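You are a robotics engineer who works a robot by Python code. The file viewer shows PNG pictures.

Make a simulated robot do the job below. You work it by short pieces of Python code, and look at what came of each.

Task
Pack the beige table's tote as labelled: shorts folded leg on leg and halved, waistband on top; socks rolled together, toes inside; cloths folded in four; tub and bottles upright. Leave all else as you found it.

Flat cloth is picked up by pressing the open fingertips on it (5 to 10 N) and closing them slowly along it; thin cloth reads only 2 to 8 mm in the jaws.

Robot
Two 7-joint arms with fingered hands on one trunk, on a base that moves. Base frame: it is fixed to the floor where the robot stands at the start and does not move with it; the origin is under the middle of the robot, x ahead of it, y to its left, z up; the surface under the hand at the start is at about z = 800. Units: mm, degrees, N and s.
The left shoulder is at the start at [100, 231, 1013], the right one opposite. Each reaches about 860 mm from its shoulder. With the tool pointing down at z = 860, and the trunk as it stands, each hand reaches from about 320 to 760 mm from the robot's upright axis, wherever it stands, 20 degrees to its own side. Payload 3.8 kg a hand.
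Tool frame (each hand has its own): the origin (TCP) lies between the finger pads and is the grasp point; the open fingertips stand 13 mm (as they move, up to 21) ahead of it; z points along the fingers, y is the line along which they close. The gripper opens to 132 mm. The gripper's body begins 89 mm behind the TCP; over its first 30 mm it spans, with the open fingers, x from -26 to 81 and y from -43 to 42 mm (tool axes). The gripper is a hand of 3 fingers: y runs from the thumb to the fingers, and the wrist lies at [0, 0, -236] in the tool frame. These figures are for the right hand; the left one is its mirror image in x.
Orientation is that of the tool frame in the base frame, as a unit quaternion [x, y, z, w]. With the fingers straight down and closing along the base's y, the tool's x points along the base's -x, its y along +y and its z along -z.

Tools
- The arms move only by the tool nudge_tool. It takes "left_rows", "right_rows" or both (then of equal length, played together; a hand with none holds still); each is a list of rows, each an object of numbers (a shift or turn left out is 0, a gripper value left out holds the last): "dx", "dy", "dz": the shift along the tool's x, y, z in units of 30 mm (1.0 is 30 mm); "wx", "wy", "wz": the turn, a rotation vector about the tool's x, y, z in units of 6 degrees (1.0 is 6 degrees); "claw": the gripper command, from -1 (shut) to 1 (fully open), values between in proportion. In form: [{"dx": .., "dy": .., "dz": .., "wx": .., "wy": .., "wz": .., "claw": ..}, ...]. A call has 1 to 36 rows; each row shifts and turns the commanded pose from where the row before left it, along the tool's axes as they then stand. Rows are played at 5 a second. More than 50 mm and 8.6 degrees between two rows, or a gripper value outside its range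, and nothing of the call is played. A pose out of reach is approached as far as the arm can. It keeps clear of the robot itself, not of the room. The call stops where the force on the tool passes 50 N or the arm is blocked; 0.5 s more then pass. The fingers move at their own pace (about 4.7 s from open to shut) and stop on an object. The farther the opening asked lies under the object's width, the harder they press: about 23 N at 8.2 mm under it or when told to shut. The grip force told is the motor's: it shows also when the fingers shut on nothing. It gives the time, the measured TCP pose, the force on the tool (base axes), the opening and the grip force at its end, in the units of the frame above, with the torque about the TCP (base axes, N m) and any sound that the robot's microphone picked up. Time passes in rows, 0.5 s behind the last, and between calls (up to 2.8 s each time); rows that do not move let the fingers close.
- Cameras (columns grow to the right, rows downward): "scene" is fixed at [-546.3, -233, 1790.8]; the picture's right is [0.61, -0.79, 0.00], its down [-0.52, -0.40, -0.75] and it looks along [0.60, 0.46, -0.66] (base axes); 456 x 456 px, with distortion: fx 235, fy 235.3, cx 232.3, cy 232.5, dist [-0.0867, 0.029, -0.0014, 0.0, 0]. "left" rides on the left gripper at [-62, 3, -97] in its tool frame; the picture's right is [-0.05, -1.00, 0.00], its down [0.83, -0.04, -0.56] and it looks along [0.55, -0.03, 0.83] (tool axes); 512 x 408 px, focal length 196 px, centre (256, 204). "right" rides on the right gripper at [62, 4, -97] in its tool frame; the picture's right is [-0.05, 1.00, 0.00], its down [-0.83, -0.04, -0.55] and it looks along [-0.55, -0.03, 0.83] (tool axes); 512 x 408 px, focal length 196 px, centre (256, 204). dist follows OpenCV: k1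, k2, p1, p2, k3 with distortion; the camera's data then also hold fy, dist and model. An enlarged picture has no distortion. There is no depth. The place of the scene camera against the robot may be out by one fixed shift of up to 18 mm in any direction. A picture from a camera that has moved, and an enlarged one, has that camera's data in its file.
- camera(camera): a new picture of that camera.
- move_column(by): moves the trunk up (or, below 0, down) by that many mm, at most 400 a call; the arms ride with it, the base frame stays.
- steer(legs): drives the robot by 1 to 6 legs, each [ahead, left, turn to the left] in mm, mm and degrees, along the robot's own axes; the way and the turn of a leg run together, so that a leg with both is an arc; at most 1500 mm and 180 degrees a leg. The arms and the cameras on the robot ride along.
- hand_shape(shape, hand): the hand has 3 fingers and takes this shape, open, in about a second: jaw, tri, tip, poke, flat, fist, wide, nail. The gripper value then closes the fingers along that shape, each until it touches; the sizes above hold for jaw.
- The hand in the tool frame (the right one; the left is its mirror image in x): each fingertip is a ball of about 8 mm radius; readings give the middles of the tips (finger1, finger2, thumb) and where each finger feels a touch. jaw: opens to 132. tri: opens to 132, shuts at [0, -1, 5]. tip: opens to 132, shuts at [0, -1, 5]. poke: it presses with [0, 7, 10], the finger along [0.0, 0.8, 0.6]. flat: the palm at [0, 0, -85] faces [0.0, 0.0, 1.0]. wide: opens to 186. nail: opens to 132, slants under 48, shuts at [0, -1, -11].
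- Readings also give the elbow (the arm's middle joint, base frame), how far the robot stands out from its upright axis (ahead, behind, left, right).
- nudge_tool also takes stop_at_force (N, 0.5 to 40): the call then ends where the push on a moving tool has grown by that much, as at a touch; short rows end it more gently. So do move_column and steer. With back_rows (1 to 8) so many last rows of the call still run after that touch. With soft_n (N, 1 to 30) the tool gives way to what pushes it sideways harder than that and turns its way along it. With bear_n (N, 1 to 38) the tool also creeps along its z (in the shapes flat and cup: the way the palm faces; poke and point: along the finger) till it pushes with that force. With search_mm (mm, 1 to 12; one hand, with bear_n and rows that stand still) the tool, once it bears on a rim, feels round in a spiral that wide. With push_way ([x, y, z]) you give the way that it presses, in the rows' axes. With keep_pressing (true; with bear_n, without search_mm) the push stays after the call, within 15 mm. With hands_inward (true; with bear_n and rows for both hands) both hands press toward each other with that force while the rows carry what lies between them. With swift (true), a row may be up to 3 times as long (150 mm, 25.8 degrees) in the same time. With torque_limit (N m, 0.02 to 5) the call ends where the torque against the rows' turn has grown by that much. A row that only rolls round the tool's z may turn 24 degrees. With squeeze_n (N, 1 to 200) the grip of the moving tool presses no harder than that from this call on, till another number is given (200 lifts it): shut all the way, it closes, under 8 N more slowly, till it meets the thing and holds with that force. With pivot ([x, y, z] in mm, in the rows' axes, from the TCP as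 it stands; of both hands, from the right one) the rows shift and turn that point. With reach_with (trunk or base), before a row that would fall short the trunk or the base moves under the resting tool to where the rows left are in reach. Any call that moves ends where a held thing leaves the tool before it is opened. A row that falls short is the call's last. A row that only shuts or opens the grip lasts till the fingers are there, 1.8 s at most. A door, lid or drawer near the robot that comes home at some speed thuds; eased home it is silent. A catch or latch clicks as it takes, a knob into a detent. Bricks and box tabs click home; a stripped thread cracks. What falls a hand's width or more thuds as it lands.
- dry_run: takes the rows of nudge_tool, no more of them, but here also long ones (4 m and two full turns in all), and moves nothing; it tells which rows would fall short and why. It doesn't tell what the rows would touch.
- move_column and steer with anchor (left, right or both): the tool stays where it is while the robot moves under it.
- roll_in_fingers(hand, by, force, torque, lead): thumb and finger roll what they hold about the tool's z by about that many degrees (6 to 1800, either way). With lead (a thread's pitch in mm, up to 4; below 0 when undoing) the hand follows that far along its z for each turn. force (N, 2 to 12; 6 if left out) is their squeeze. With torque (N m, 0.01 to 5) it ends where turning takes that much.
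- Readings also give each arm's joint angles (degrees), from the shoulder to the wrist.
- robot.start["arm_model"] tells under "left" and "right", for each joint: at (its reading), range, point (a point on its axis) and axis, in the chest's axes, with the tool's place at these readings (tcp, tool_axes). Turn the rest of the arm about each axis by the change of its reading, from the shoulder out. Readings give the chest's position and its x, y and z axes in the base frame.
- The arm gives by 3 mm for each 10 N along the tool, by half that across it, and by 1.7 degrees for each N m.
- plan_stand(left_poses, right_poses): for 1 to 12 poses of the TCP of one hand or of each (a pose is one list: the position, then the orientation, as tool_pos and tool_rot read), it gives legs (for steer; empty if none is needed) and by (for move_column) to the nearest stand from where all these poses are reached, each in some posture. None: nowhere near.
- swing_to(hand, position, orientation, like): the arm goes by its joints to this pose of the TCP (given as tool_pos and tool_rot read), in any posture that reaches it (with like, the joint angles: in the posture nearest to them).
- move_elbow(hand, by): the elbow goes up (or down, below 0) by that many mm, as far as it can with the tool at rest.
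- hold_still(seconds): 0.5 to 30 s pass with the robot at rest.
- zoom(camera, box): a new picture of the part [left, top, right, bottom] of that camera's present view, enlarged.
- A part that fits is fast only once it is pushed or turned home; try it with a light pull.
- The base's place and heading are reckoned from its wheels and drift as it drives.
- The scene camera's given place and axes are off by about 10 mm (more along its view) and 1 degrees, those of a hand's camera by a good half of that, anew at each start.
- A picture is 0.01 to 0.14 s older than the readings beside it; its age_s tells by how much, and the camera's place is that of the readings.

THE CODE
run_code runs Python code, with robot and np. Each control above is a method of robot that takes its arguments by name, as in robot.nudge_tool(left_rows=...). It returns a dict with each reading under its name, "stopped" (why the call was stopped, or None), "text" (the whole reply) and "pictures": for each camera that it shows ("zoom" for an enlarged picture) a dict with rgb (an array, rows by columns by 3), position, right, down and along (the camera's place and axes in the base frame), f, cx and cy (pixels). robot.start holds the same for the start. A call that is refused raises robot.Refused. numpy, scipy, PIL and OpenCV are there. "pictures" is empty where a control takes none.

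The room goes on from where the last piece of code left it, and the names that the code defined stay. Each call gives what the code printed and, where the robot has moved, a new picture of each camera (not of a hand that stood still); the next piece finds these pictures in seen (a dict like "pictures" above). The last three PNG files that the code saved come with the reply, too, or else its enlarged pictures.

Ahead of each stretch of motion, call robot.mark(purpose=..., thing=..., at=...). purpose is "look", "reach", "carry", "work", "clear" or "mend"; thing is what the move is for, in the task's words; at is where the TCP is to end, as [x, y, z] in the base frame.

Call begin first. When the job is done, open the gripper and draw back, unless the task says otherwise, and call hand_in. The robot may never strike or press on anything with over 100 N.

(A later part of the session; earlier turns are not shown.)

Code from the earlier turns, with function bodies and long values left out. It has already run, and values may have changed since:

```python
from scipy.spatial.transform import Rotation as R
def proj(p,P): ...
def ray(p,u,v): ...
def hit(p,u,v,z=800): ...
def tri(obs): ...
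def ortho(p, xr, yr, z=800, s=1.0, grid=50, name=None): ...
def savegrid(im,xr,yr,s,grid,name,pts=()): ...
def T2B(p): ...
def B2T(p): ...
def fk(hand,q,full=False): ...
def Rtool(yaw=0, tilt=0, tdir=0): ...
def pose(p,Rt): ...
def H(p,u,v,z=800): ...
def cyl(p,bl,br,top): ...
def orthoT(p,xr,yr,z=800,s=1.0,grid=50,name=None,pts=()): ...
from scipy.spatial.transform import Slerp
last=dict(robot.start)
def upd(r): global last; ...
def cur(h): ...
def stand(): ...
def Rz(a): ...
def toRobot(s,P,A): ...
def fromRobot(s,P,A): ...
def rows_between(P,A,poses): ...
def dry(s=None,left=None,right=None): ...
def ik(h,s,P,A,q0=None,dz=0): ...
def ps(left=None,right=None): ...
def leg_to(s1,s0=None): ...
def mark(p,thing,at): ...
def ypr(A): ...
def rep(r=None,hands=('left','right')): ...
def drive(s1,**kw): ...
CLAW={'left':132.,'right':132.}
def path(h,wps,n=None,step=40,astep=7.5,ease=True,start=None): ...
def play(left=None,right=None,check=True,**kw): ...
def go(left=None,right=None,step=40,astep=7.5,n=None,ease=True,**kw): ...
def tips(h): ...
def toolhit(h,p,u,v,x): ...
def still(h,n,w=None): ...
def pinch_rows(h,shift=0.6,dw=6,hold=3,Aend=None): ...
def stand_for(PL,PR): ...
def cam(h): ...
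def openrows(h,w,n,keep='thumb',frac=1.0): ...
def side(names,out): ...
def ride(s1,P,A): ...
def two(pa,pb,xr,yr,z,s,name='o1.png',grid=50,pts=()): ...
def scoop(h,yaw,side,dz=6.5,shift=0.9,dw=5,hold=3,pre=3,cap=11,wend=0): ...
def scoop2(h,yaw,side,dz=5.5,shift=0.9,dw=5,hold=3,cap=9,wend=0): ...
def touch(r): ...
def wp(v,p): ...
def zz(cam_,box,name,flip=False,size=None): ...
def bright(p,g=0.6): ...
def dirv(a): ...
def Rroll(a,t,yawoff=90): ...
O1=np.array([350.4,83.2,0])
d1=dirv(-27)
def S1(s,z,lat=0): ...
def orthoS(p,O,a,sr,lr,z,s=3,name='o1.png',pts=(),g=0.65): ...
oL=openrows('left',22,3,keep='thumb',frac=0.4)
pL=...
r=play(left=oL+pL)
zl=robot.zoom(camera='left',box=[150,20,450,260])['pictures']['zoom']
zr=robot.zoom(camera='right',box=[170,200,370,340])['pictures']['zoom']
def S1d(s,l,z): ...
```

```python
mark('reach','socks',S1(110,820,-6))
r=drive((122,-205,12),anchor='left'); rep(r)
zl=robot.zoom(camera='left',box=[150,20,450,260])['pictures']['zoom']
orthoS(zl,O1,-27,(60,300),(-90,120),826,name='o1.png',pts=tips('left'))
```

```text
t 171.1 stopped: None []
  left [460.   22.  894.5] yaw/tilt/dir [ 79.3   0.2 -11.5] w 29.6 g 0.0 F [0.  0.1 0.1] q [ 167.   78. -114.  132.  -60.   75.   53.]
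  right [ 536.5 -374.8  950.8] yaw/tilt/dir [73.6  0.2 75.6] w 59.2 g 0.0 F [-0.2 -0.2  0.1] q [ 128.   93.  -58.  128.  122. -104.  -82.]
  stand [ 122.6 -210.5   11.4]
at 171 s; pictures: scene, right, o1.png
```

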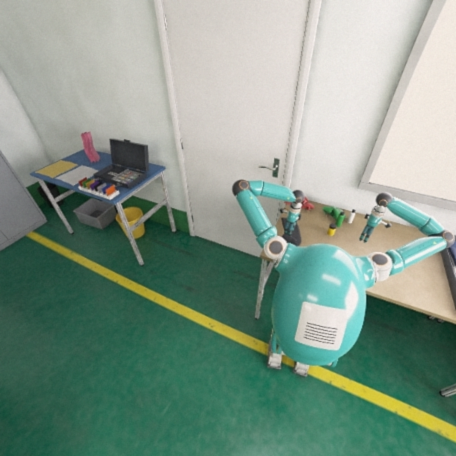

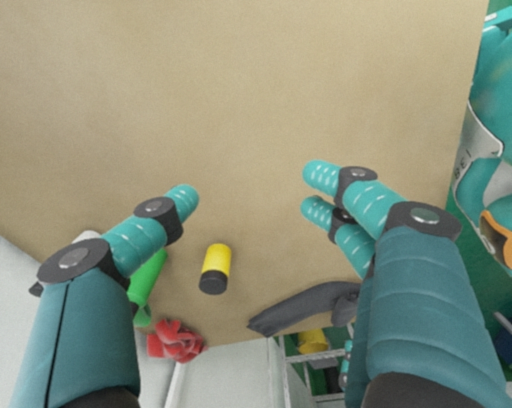

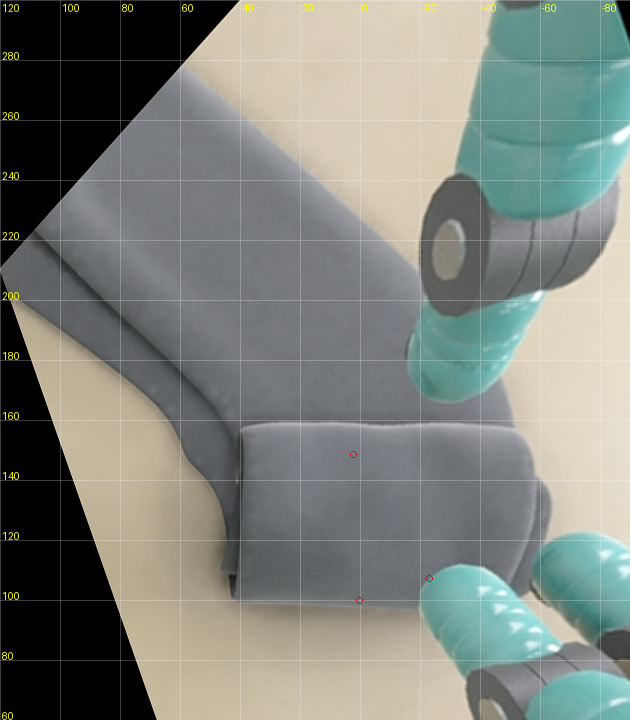

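```python
mark('work','socks',S1(112,822,-6))
A=Rroll(-27,-7)
r=go(left=[(S1(103,872,-6),A,30),(S1(102,832,-6),A,30)],n=6)
r=play(left=still('left',6),bear_n=4,check=False); rep(r,['left']); touch(r)
zz('left',[160,70,390,250],'t1.png');zz('right',[300,260,400,340],'t2.png',flip=True);side(['t1.png','t2.png'],'b.png')
```

```text
t 175.9 stopped: None []
  left [439.1  31.3 828.6] yaw/tilt/dir [ 62.9   6.9 -27.1] w 29.6 g 0.0 F [0.1 0.  1.7] q [ 88.  70. -29. 144. -82. 106.  53.]
  stand [ 122.7 -210.6   11.4]
['left_mean force: [0.11, -0.03, 1.21]', 'right_mean force: [-0.03, -0.08, 0.04]']
at 176 s; pictures: scene, left, b.png
```

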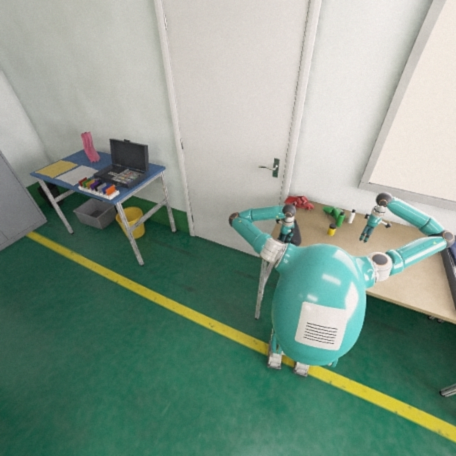

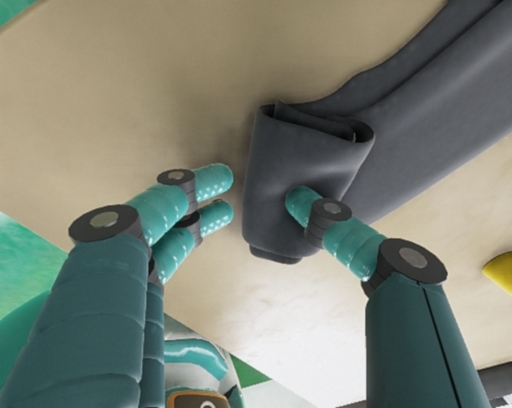

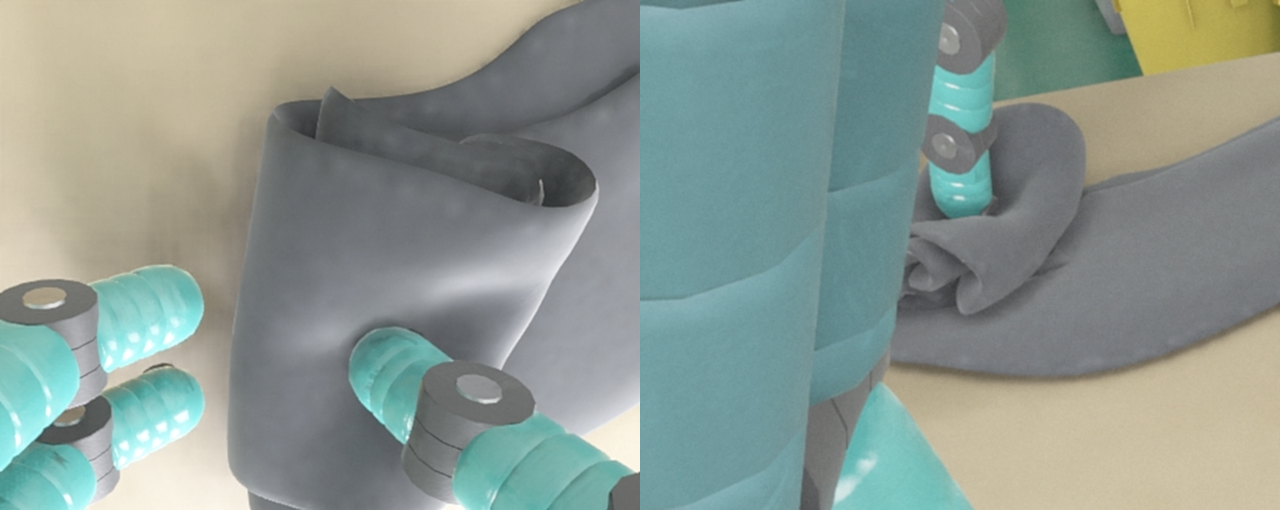

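```python
print(last['left_elbow'])
P,A=cur('left')
rows=[(P,A,30.)]*3
rows+= [(P+d1*0.9*(30-w)/2,Rroll(-27,-7),w) for w in np.linspace(25.5,0,7)]
rows+=[rows[-1]]*3
r=play(left=rows,bear_n=6,check=False); rep(r,['left']); touch(r)
zz('left',[160,70,390,250],'t1.png');zz('right',[300,260,400,340],'t2.png',flip=True);side(['t1.png','t2.png'],'b.png')
wps=[(S1(120,848,-6),Rroll(-27,8)),(S1(148,868,-2),Rroll(-18,24)),(S1(182,866,12),Rroll(-6,38)),(S1(204,848,28),Rroll(4,45))]
print(dry(None,left=path('left',wps)).split('\n')[0])
```

```text
[271.1, 381.2, 954.1]
t 178.9 stopped: None []
  left [451.9  25.  821.6] yaw/tilt/dir [ 62.9   7.1 -26.9] w 8.0 g 22.2 F [-0.8  0.6  4. ] q [ 85.  65. -29. 142. -86. 109.  52.]
  stand [ 122.7 -210.6   11.4]
['left_mean force: [-0.56, 0.22, 2.69]', 'right_mean force: [-0.06, -0.12, 0.01]']
every row is in reach
at 179 s; pictures: scene, left, b.png
```

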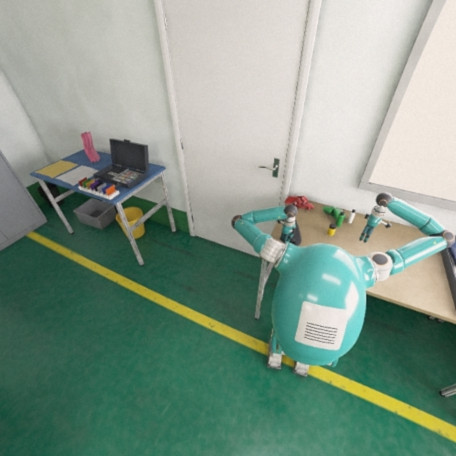

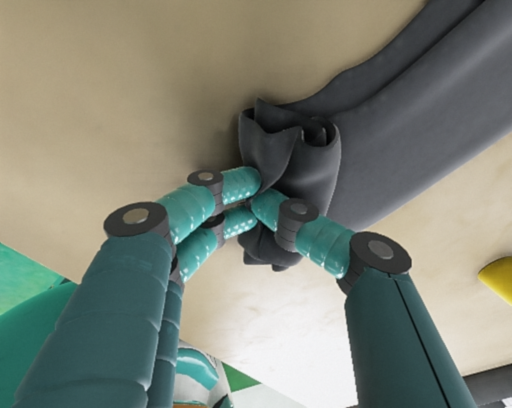

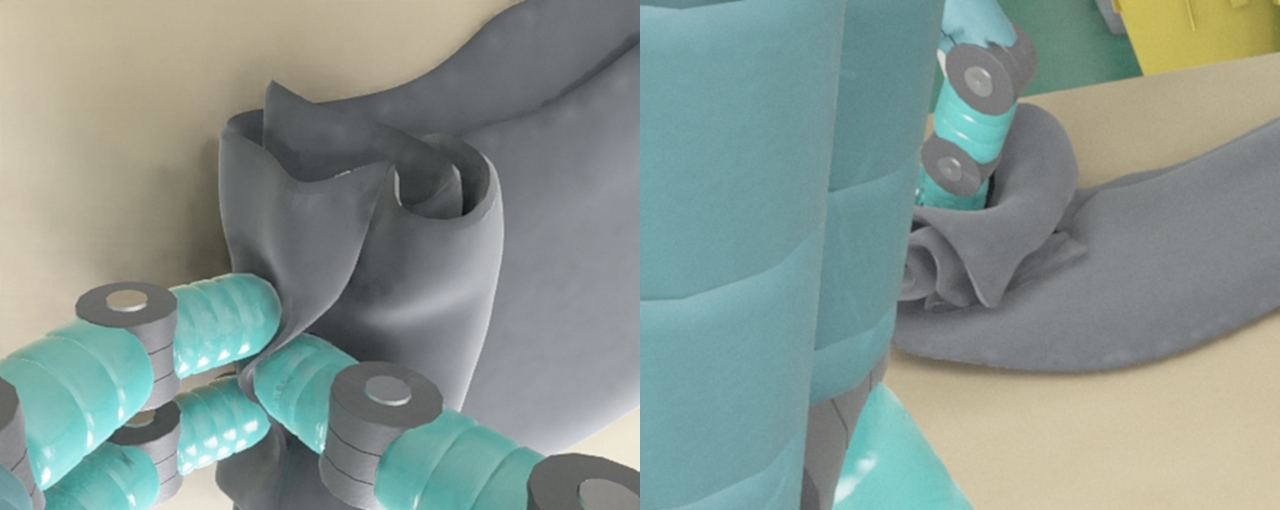

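```python
mark('work','socks',S1(204,848,28))
r=go(left=wps,n=14); rep(r,['left'])
zz('left',[150,60,400,260],'t1.png');zz('right',[260,260,380,350],'t2.png',flip=True);side(['t1.png','t2.png'],'b.png')
```

```text
t 182.0 stopped: None []
  left [545.3  15.4 847. ] yaw/tilt/dir [  94.2   45.  -176. ] w 7.6 g 23.2 F [0.  0.1 0.2] q [130.  49. -98.  73. -43. 112.  44.]
  stand [ 122.7 -210.6   11.4]
at 182 s; pictures: scene, left, b.png
```

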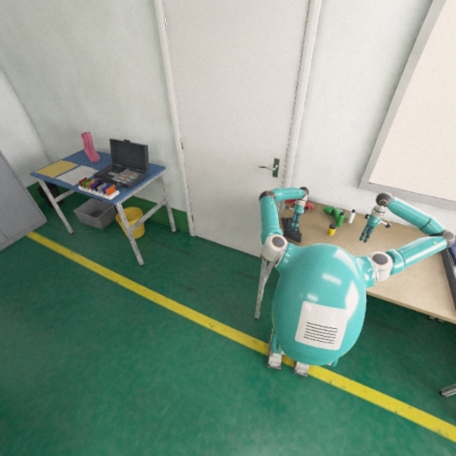

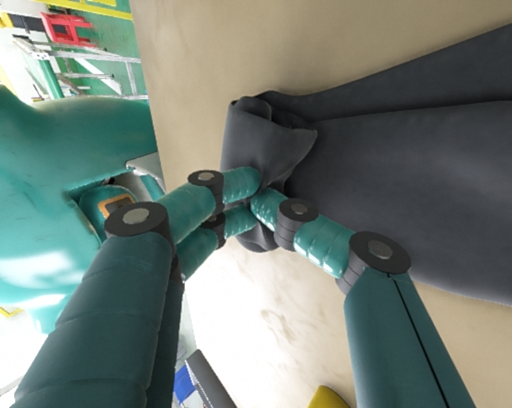

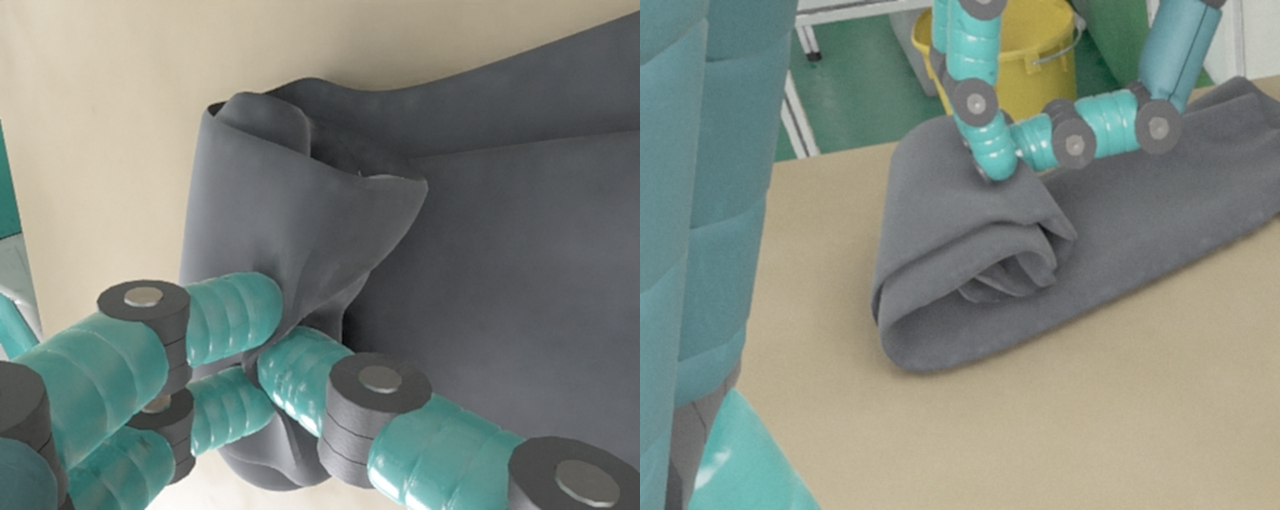

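```python
O2=np.array([545.3,15.4,0])
def S2(s,z,lat=0,a=20): return O2+dirv(a)*s+dirv(a+90)*lat+[0,0,z]
oL=openrows('left',22,3,keep='thumb',frac=0.4); CLAW['left']=22.
pL=path('left',[(S2(14,841),Rroll(8,32),26),(S2(32,842),Rroll(12,16),28),(S2(20,880),Rroll(16,4),32),(S2(-25,900),Rroll(18,0),34)],n=12,start=oL[-1][:2])
r=play(left=oL+pL); rep(r,['left'])
def look(O,a,sr,lr,z,rbox=None):
    zl=robot.zoom(camera='left',box=[130,0,460,262])['pictures']['zoom']
    orthoS(zl,O,a,sr,lr,z,s=2.6,name='t1.png',pts=tips('left'))
    pr=cam('right'); c=proj(pr,T2B(np.array(O)+dirv(a)*(sr[0]+90)+[0,0,820]))
    zz('right',[int(c[0]-55),int(c[1]-44),int(c[0]+55),int(c[1]+44)],'t2.png',flip=True); side(['t1.png','t2.png'],'o1.png')
look(O2,27,(-100,160),(-100,120),826)
```

```text
t 185.6 stopped: None []
  left [521.6   7.7 899.6] yaw/tilt/dir [ 108.1    0.1 -132.1] w 32.4 g 0.1 F [ 0.2 -0.1 -0.2] q [149.  72. -96. 119. -64.  83.  80.]
  stand [ 122.7 -210.6   11.4]
at 186 s; pictures: scene, left, o1.png
```

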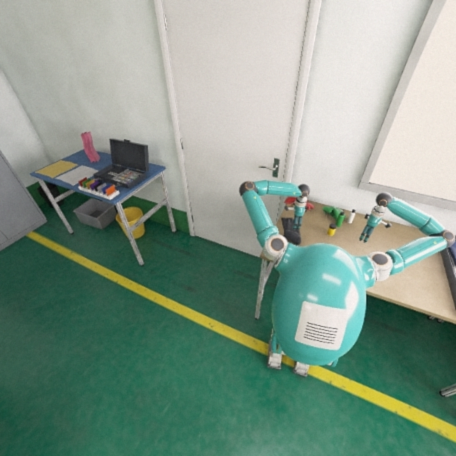

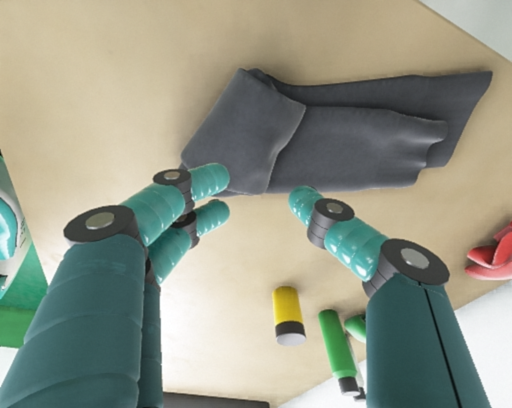

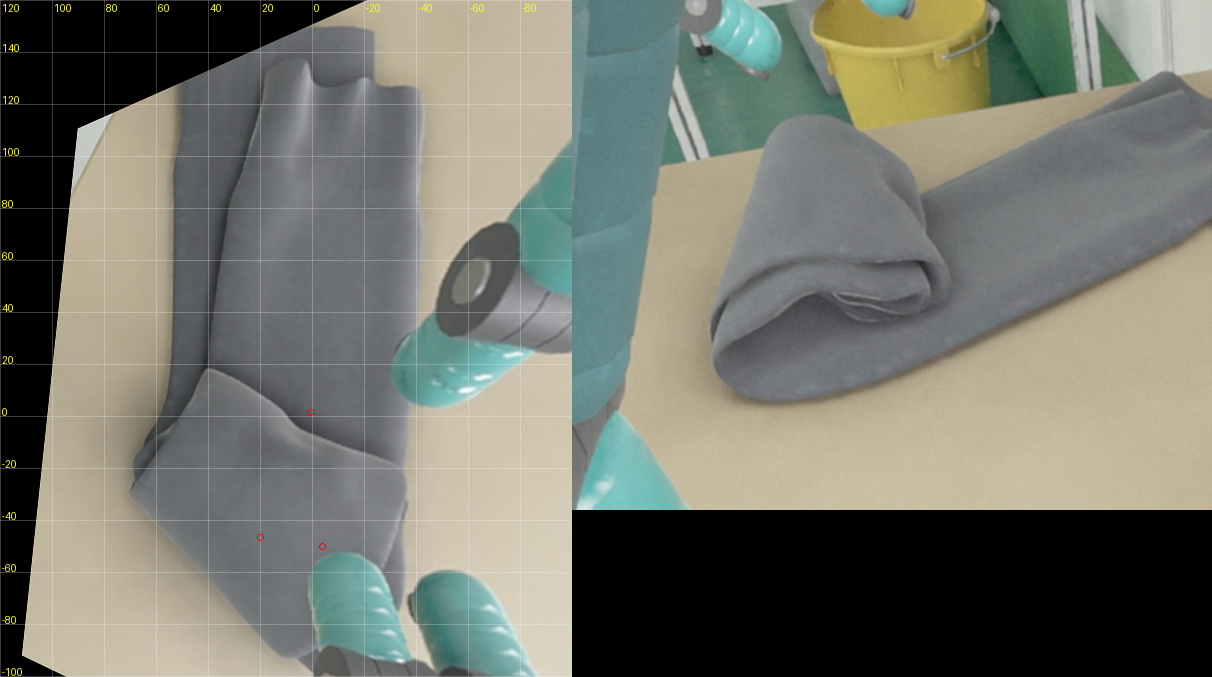

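```python
def S2(s,z,lat=0,a=27): return O2+dirv(a)*s+dirv(a+90)*lat+[0,0,z]
def roll_grip(P,a,w=32,tilt=-12,n=7,bear=6):
    A=Rroll(a,tilt); P=np.array(P,float)
    go(left=[(np.r_[P[:2],872],A,w),(np.r_[P[:2],830],A,w)],n=n)
    P,_=cur('left')
    rows=[(P,A,w)]*5+[(P+dirv(a)*0.9*(w-x)/2,A,x) for x in np.linspace(w-4.5,0,7)]
    rows+=[rows[-1]]*3
    r=play(left=rows,bear_n=bear,check=False); rep(r,['left']); return r
def side_views(name,lbox=[150,60,400,260]):
    zz('left',lbox,'t1.png'); pr=cam('right'); c=proj(pr,T2B(np.r_[cur('left')[0][:2],825]))
    zz('right',[int(c[0]-55),int(c[1]-44),int(c[0]+55),int(c[1]+44)],'t2.png',flip=True); side(['t1.png','t2.png'],name)
mark('work','socks',S2(36,848,0))
r=roll_grip(S2(-59,0,27),-14)
side_views('a.png')
```

```text
t 190.6 stopped: None []
  left [495.7   8.2 822.2] yaw/tilt/dir [ 76.1  12.1 -14.3] w 16.0 g 22.9 F [-1.4  0.   5.6] q [140.  79. -97. 139. -87.  70.  64.]
  stand [ 122.7 -210.6   11.4]
at 191 s; pictures: scene, left, a.png
```

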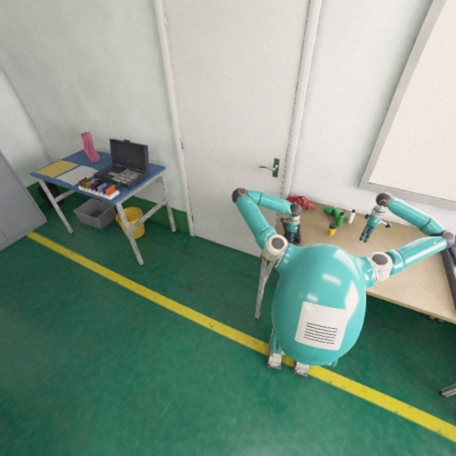

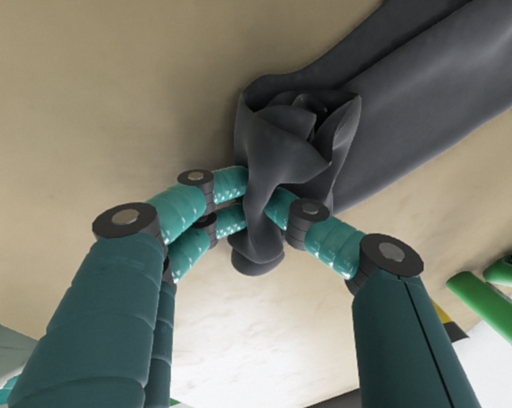

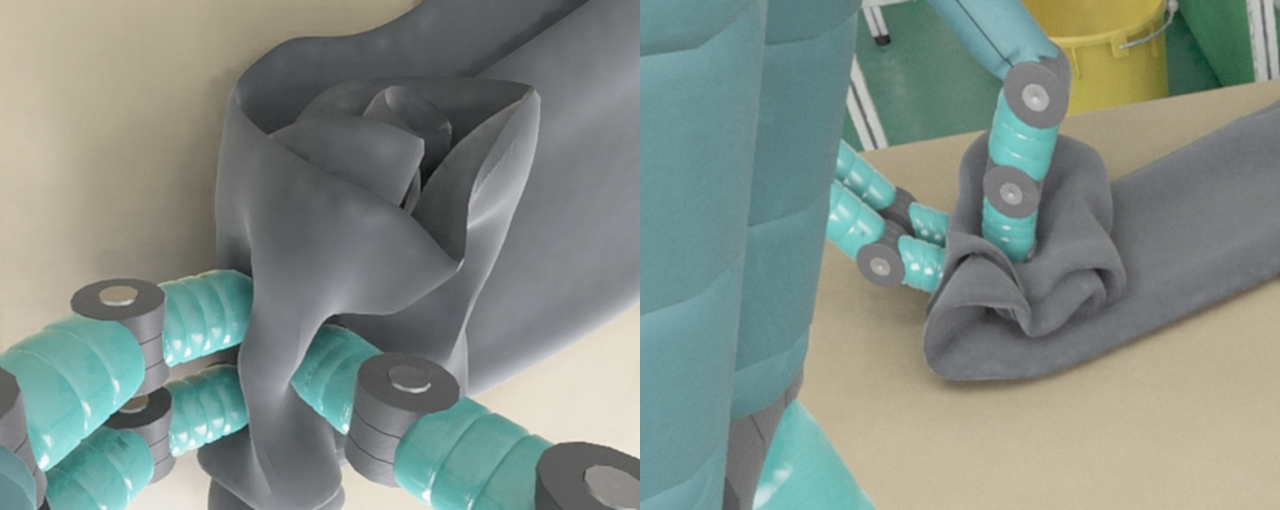

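```python
wps=[(S2(-42,850,15),Rroll(-12,6)),(S2(-14,874,8),Rroll(0,24)),(S2(22,872,2),Rroll(15,38)),(S2(46,848,0),Rroll(26,44))]
r=go(left=wps,n=15); rep(r,['left'])
side_views('a.png')
```

```text
t 194.6 stopped: None []
  left [587.3  36.4 846.5] yaw/tilt/dir [ 116.    44.1 -154. ] w 14.2 g 22.8 F [0.1 0.  0.2] q [ 129.   52. -100.   62.  -36.  108.   51.]
  stand [ 122.7 -210.6   11.4]
at 195 s; pictures: scene, left, a.png
```

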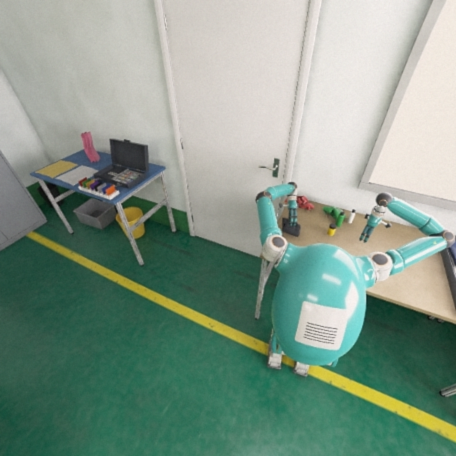

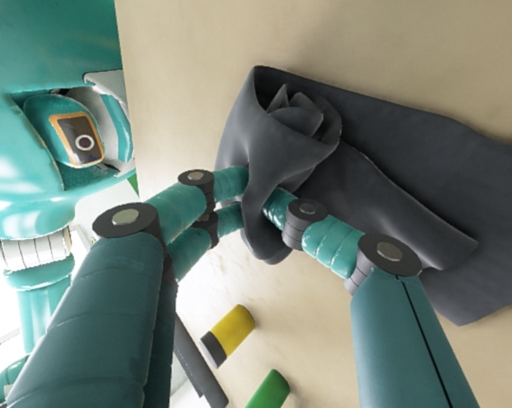

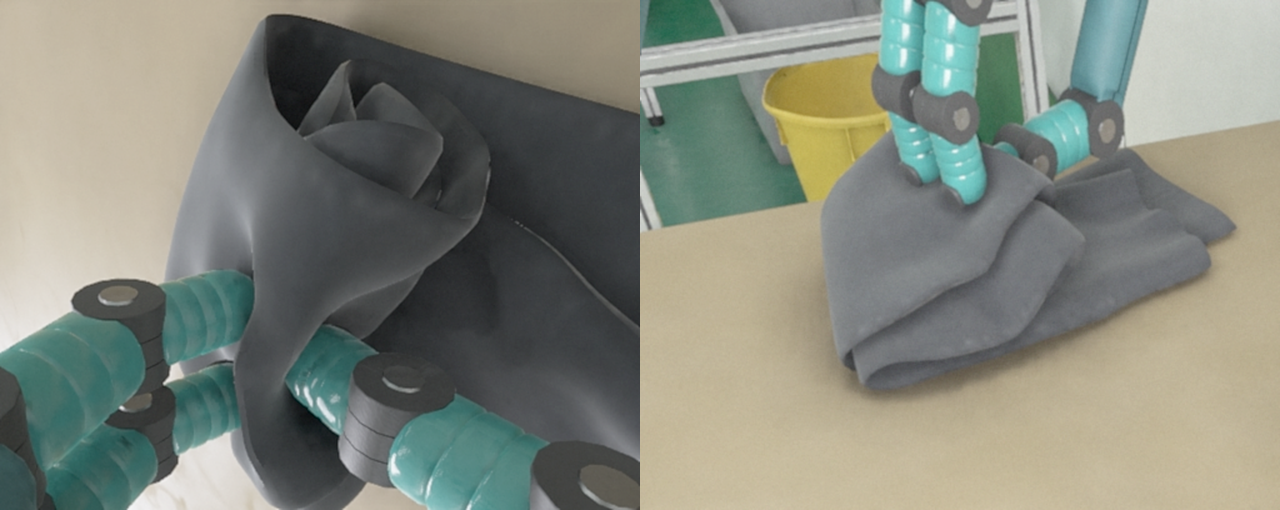

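```python
oL=openrows('left',28,3,keep='thumb',frac=0.4); CLAW['left']=28.
pL=path('left',[(S2(58,843),Rroll(26,32),30),(S2(76,846),Rroll(26,16),32),(S2(64,885),Rroll(26,4),32),(S2(10,900),Rroll(24,0),34)],n=12,start=oL[-1][:2])
r=play(left=oL+pL); rep(r,['left'])
look(O2,27,(-80,180),(-110,110),824)
```

```text
t 199.3 stopped: None []
  left [553.3  20.  899.3] yaw/tilt/dir [114.1   0.1 -39.1] w 32.2 g 0.0 F [-0.1  0.  -0.1] q [ 153.   70. -103.  112.  -63.   81.   80.]
  stand [ 122.7 -210.5   11.4]
at 199 s; pictures: scene, left, o1.png
```

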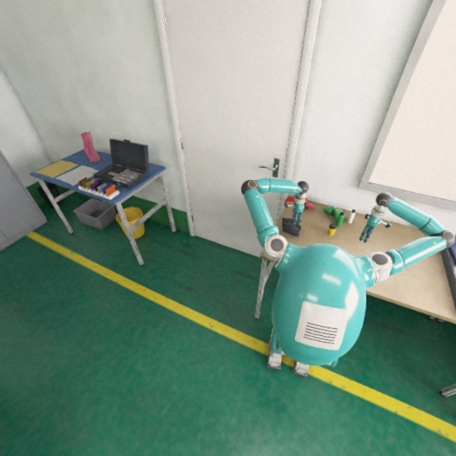

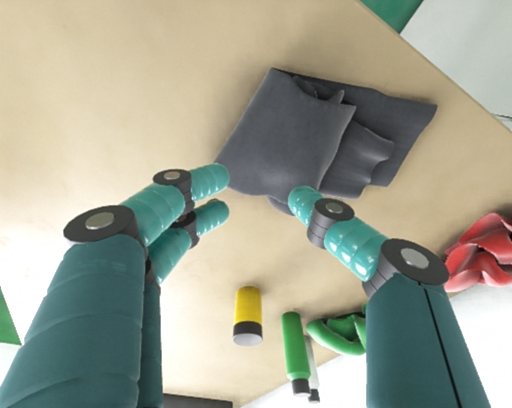

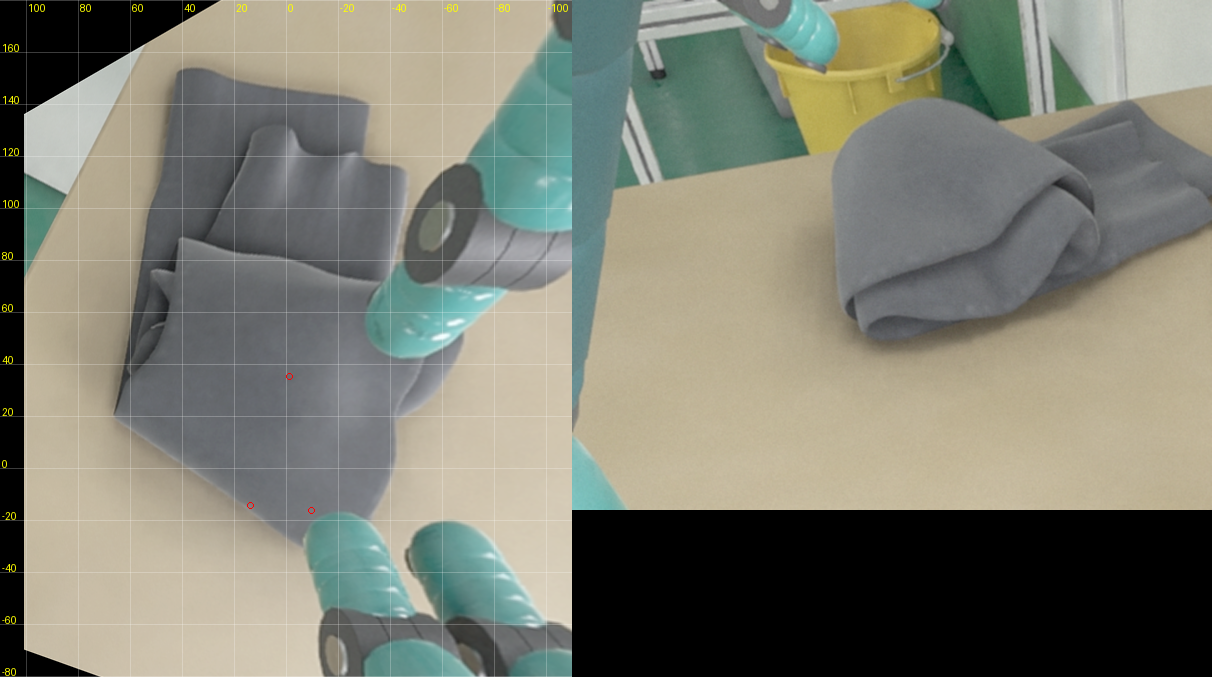

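```python
def tipspose(O,a,F,T):
    F=np.array(F,float);T=np.array(T,float); d=T-F; sep=np.linalg.norm(d); t=-np.degrees(np.arctan2(d[1],d[0]))
    A=Rroll(a,t); m=(F+T)/2
    return (np.array([O[0],O[1],0])+dirv(a)*m[0]+[0,0,m[1]]-5*A[:,2],A,sep-16)
def wind_grip(O,a,first=True,rear=42,sep=39):
    k=sep/39
    K=[tipspose(O,a,(-rear-2,850),(32,878))] if first else []
    K+=[tipspose(O,a,(-rear,822),(30,862)),tipspose(O,a,(-30,816),(22,855)),tipspose(O,a,(-17*k,816),(12*k,816+26*k))]
    return K
def timed(h,K,ns,start=None):
    out=[]; s=cur(h) if start is None else start[:2]; w0=CLAW[h] if start is None else start[2]
    for (P,A,w),n in zip(K,ns):
        sl=Slerp([0,1],R.from_matrix([s[1],A]))
        for i in range(1,n+1): out.append((s[0]+(P-s[0])*i/n,sl(i/n).as_matrix(),w0+(w-w0)*i/n))
        s=(P,A);w0=w
    return out
C=S2(58,0,-2); a=17
mark('work','socks',C+[0,0,838])
K=wind_grip(C,a)
rows=timed('left',K,[7,3,3,5]); rows+=[rows[-1]]
r=play(left=rows); rep(r,['left']); side_views('a.png')
```

```text
t 203.6 stopped: None []
  left [592.5  38.3 833.4] yaw/tilt/dir [106.8  41.6  17. ] w 12.2 g 3.2 F [-0.3 -0.2  1.3] q [ 146.   69. -111.  140. -125.   76.  115.]
  stand [ 122.7 -210.6   11.4]
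at 204 s; pictures: scene, left, a.png
```

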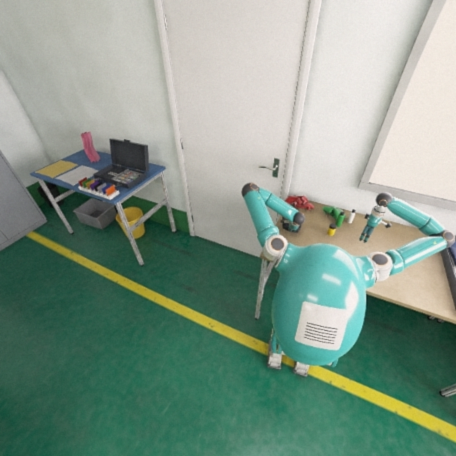

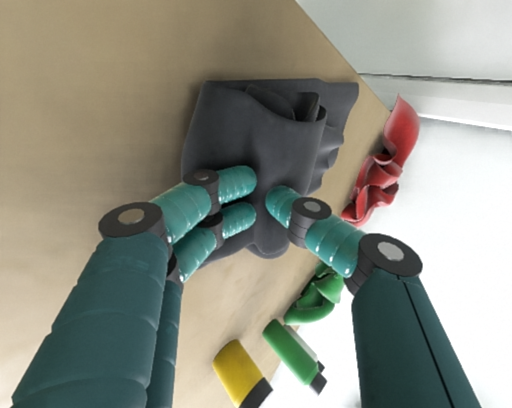

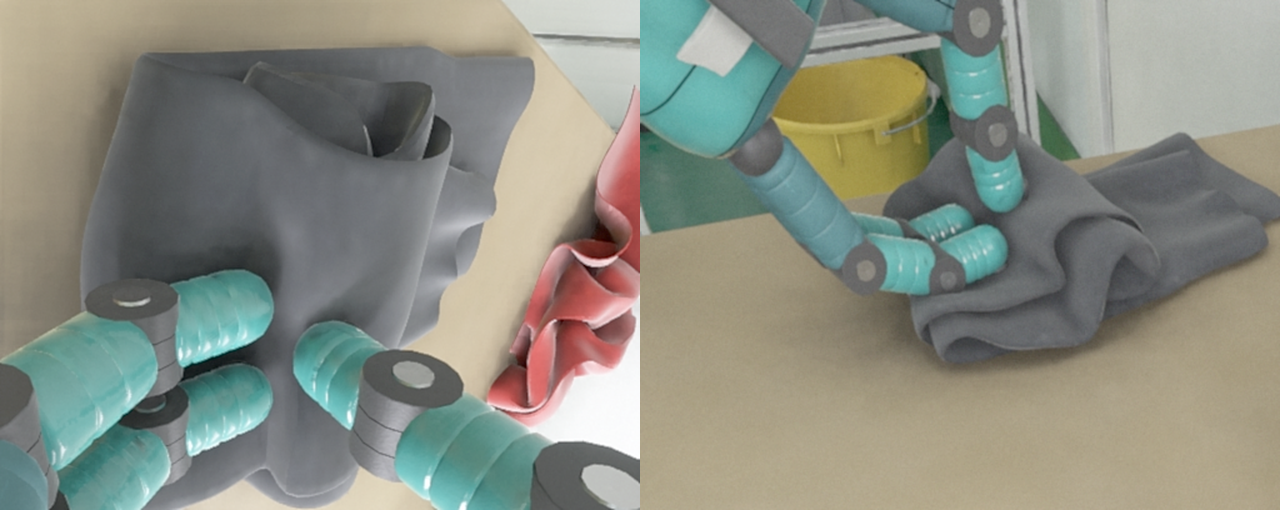

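```python
pl=cam('left'); pr=robot.zoom(camera='right',box=[215,255,345,359])['pictures']['zoom']
print([ (np.round(Rz(-a)@(t-C))) for t in tips('left')], last['left_fingertips'])
orthoS(pl,C,a,(-100,120),(-100,100),830,s=3,name='t1.png',pts=tips('left'));orthoS(pr,C,a,(-100,120),(-100,100),830,s=3,name='t2.png',pts=tips('left'));side(['t1.png','t2.png'],'o1.png')
```

```text
[array([-10.,  12., 826.]), array([-10., -12., 826.]), array([  2.,  -1., 838.])] [[-12.0, 8.6, 2.9], [11.7, 8.0, 2.6], [0.6, -8.8, 1.4]]
at 204 s; pictures: o1.png
```

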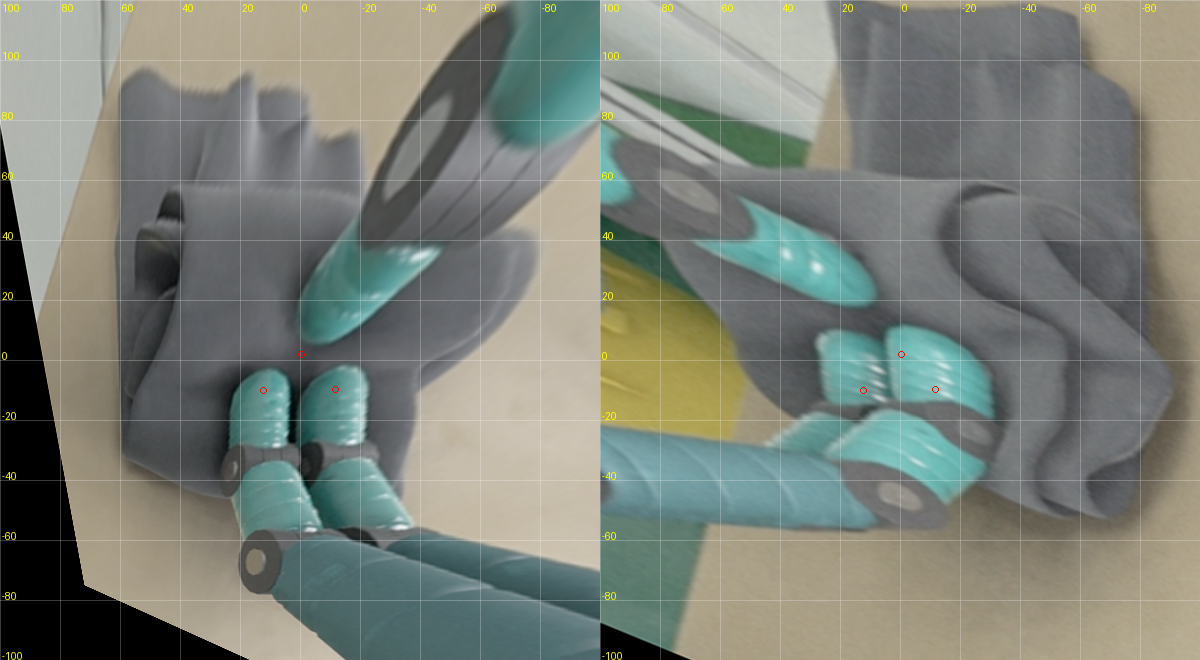

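```python
K=[tipspose(C,a,(-14,819),(32,866)),tipspose(C,a,(-14,818),(60,855)),tipspose(C,a,(-12,817),(62,831))]
CLAW['left']=12.
rows=timed('left',K,[7,4,3])
K2=[tipspose(C,a,(2,817),(42,826))]
rows2=timed('left',K2,[6],start=rows[-1]); rows2+=[rows2[-1]]*2
r=play(left=rows+rows2,squeeze_n=4); rep(r,['left']); side_views('a.png')
```

```text
t 208.9 stopped: None []
  left [618.6  45.9 828. ] yaw/tilt/dir [107.   12.7  16.9] w 25.2 g 2.9 F [-1.1 -0.5  3.6] q [ 146.   68. -108.  112.  -83.   68.   77.]
  stand [ 122.7 -210.6   11.4]
at 209 s; pictures: scene, left, a.png
```

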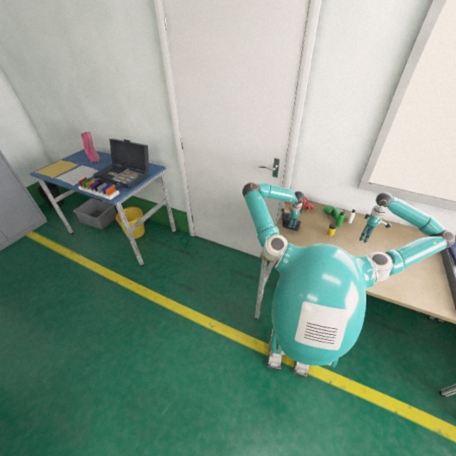

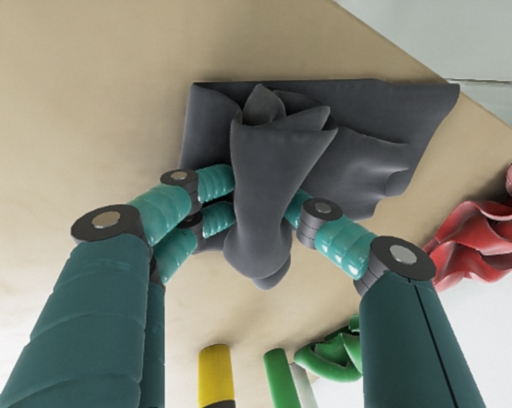

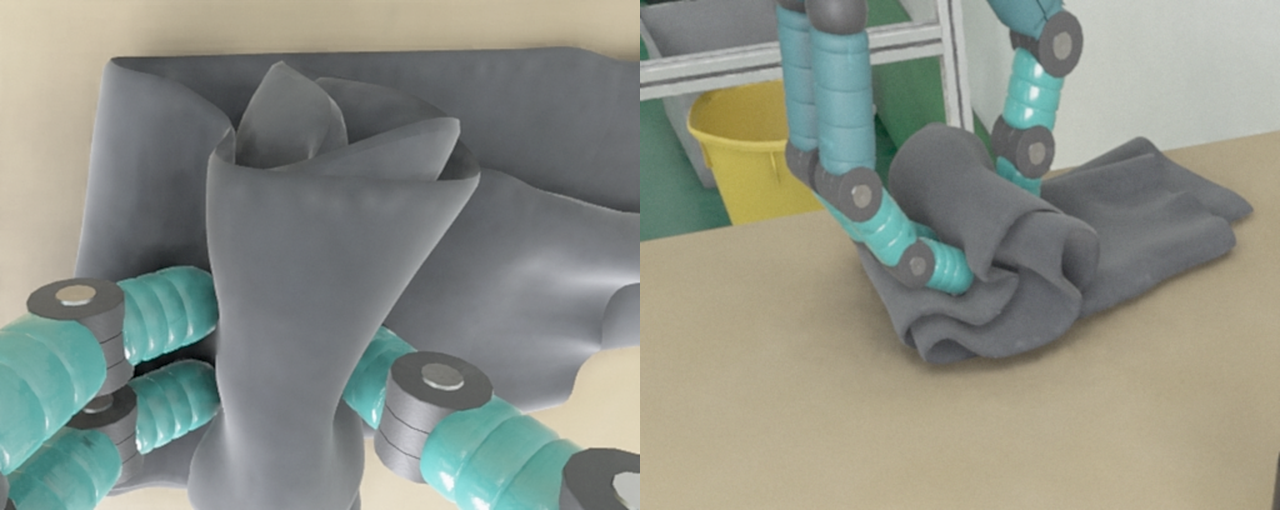

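```python
def SC(s,z,lat=0): return C+dirv(a)*s+dirv(a+90)*lat+[0,0,z]
for t in (60,55,50,46):
    wps=[(SC(12,842),Rroll(a,10)),(SC(-5,848),Rroll(a,32)),(SC(-22,842),Rroll(a,t))]
    d=dry(None,left=[q for q in path('left',wps,n=14)]).split('\n')[0]; print(t,d[:100])
    if 'every row' in d: break
r=go(left=wps,n=14); rep(r,['left']); side_views('a.png')
```

```text
60 every row is in reach
t 212.5 stopped: None []
  left [577.6  34.4 841.9] yaw/tilt/dir [ 107.    55.2 -163. ] w 18.6 g 1.0 F [ 0.3 -0.1  0.4] q [ 139.   34. -146.   49.   -5.  115.   22.]
  stand [ 122.7 -210.6   11.4]
at 213 s; pictures: scene, left, a.png
```

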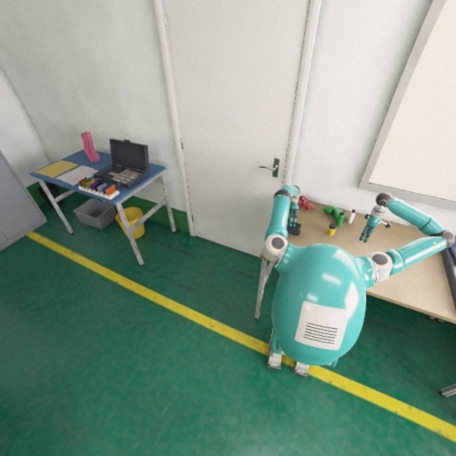

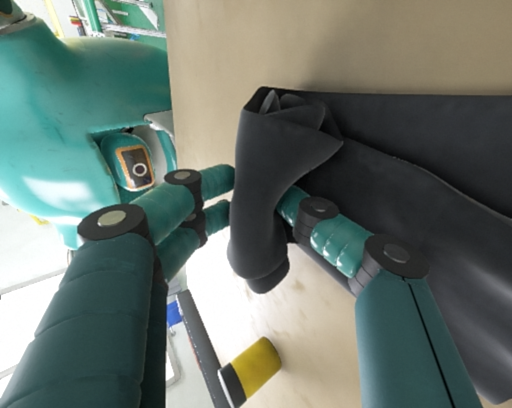

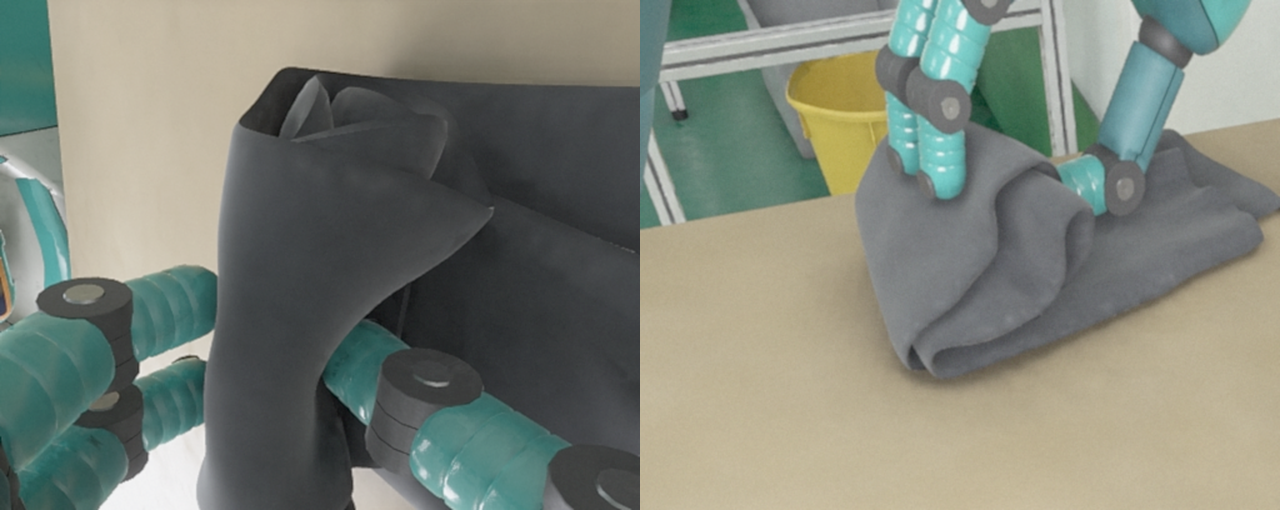

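```python
def tipsS():
    t=tips('left'); f=lambda p:(Rz(-a)@(p-C))
    F=f((t[0]+t[1])/2);T=f(t[2]); return F[[0,2]],T[[0,2]]
print(tipsS())
CLAW['left']=19.
K=[tipspose(C,a,(-36,858),(0,819)),tipspose(C,a,(-26,858),(32,822)),tipspose(C,a,(-34,868),(44,850)),tipspose(C,a,(-56,862),(26,878))]
r=play(left=timed('left',K,[4,4,4,4])); rep(r,['left'])
def look2(O,a,z=826):
    pl=cam('left'); pr=cam('right'); c=proj(pr,T2B(np.array(O)+[0,0,820]))
    orthoS(pl,O,a,(-100,130),(-90,90),z,s=2.7,name='t1.png',pts=tips('left'))
    zz('right',[int(c[0]-50),int(c[1]-40),int(c[0]+50),int(c[1]+40)],'t2.png',flip=True); side(['t1.png','t2.png'],'o1.png')
look2(C,a)
```

```text
(array([-35.9, 854.8]), array([-16., 825.]))
t 216.3 stopped: None []
  left [583.   35.  875.1] yaw/tilt/dir [106.9  11.1  16.2] w 66.8 g 0.1 F [ 0.1 -0.1 -0.1] q [ 154.   71. -108.  117.  -76.   73.   77.]
  stand [ 122.7 -210.6   11.4]
at 216 s; pictures: scene, left, o1.png
```

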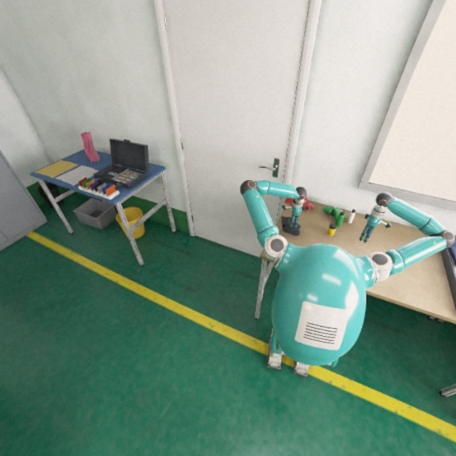

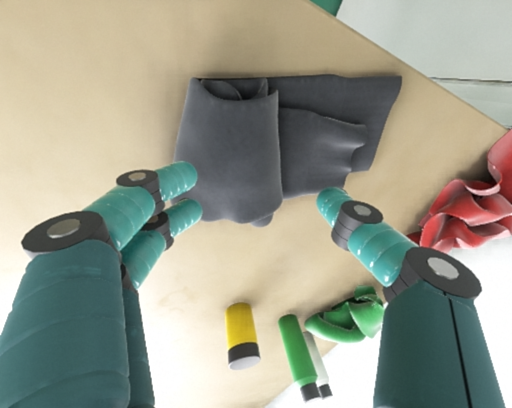

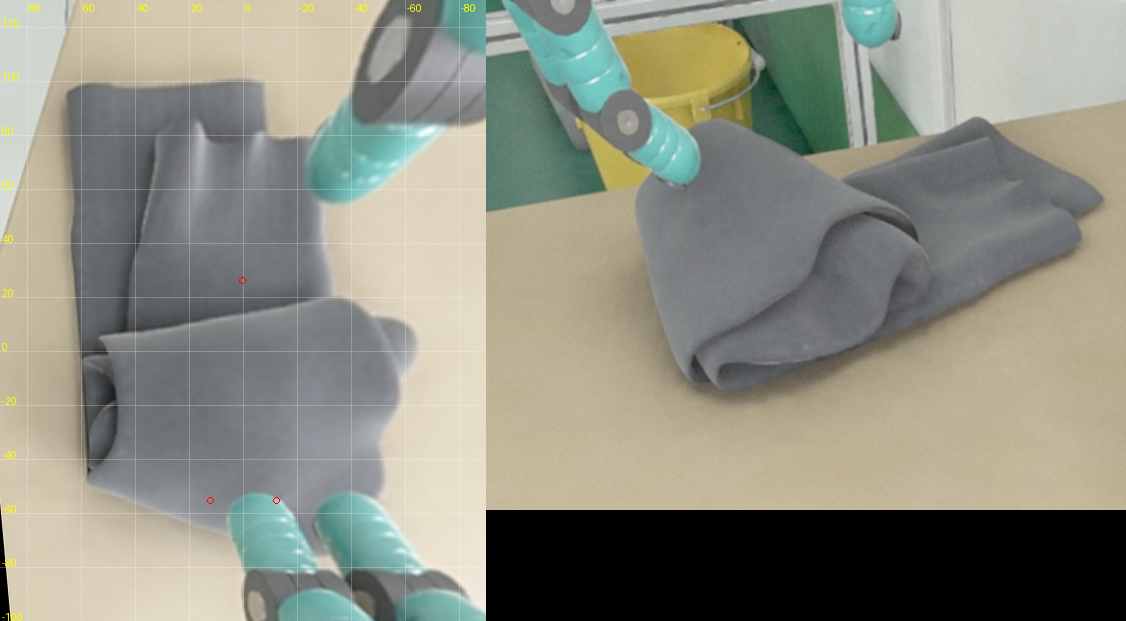

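```python
def ratchet(c,lat=0,adv=5,half=40,sepg=42,tend=54,dl=0,lookafter=True):
    O=C+dirv(a+90)*lat
    K=[tipspose(O,a,(c-half-12,820),(c+half+6,850)),tipspose(O,a,(c-half+2,816),(c+half-3,836)),tipspose(O,a,(c-sepg*0.45,816),(c+sepg*0.45,834))]
    rows=timed('left',K,[4,3,6]); rows+=[rows[-1]]
    r=play(left=rows,squeeze_n=4); rep(r,['left']); side_views('a.png')
    wps=[(SC(c+2,840,lat+dl*0.3),Rroll(a,0)),(SC(c+adv*0.6+2,847,lat+dl*0.7),Rroll(a,28)),(SC(c+adv+2,842,lat+dl),Rroll(a,tend))]
    r=go(left=wps,n=13); rep(r,['left']); side_views('b.png')
def unratchet(lat):
    O=C+dirv(a+90)*lat; F,T=tipsS(); c=(F[0]+T[0])/2; CLAW['left']=last['left_gripper_width']
    K=[tipspose(O,a,(c-10,858),(c+26,819)),tipspose(O,a,(c+2,858),(c+60,822)),tipspose(O,a,(c-8,868),(c+70,850)),tipspose(O,a,(c-34,862),(c+52,878))]
    r=play(left=timed('left',K,[4,4,4,4])); rep(r,['left']); look2(C,a)
mark('work','socks',SC(-17,842,8))
ratchet(-22,lat=2,adv=3,dl=6)
```

```text
t 219.6 stopped: None []
  left [573.4  35.4 829.3] yaw/tilt/dir [106.9  25.1  17.2] w 25.2 g 3.3 F [0. 0. 0.] q [ 149.   71. -110.  133. -101.   69.   99.]
  stand [ 122.7 -210.6   11.4]
t 223.0 stopped: None []
  left [579.4  42.8 842.4] yaw/tilt/dir [ 107.2   53.8 -162.8] w 24.2 g 0.3 F [0.2 0.2 0.1] q [ 136.   39. -131.   50.  -17.  115.   29.]
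  stand [ 122.7 -210.6   11.4]
at 223 s; pictures: scene, left, a.png, b.png
```

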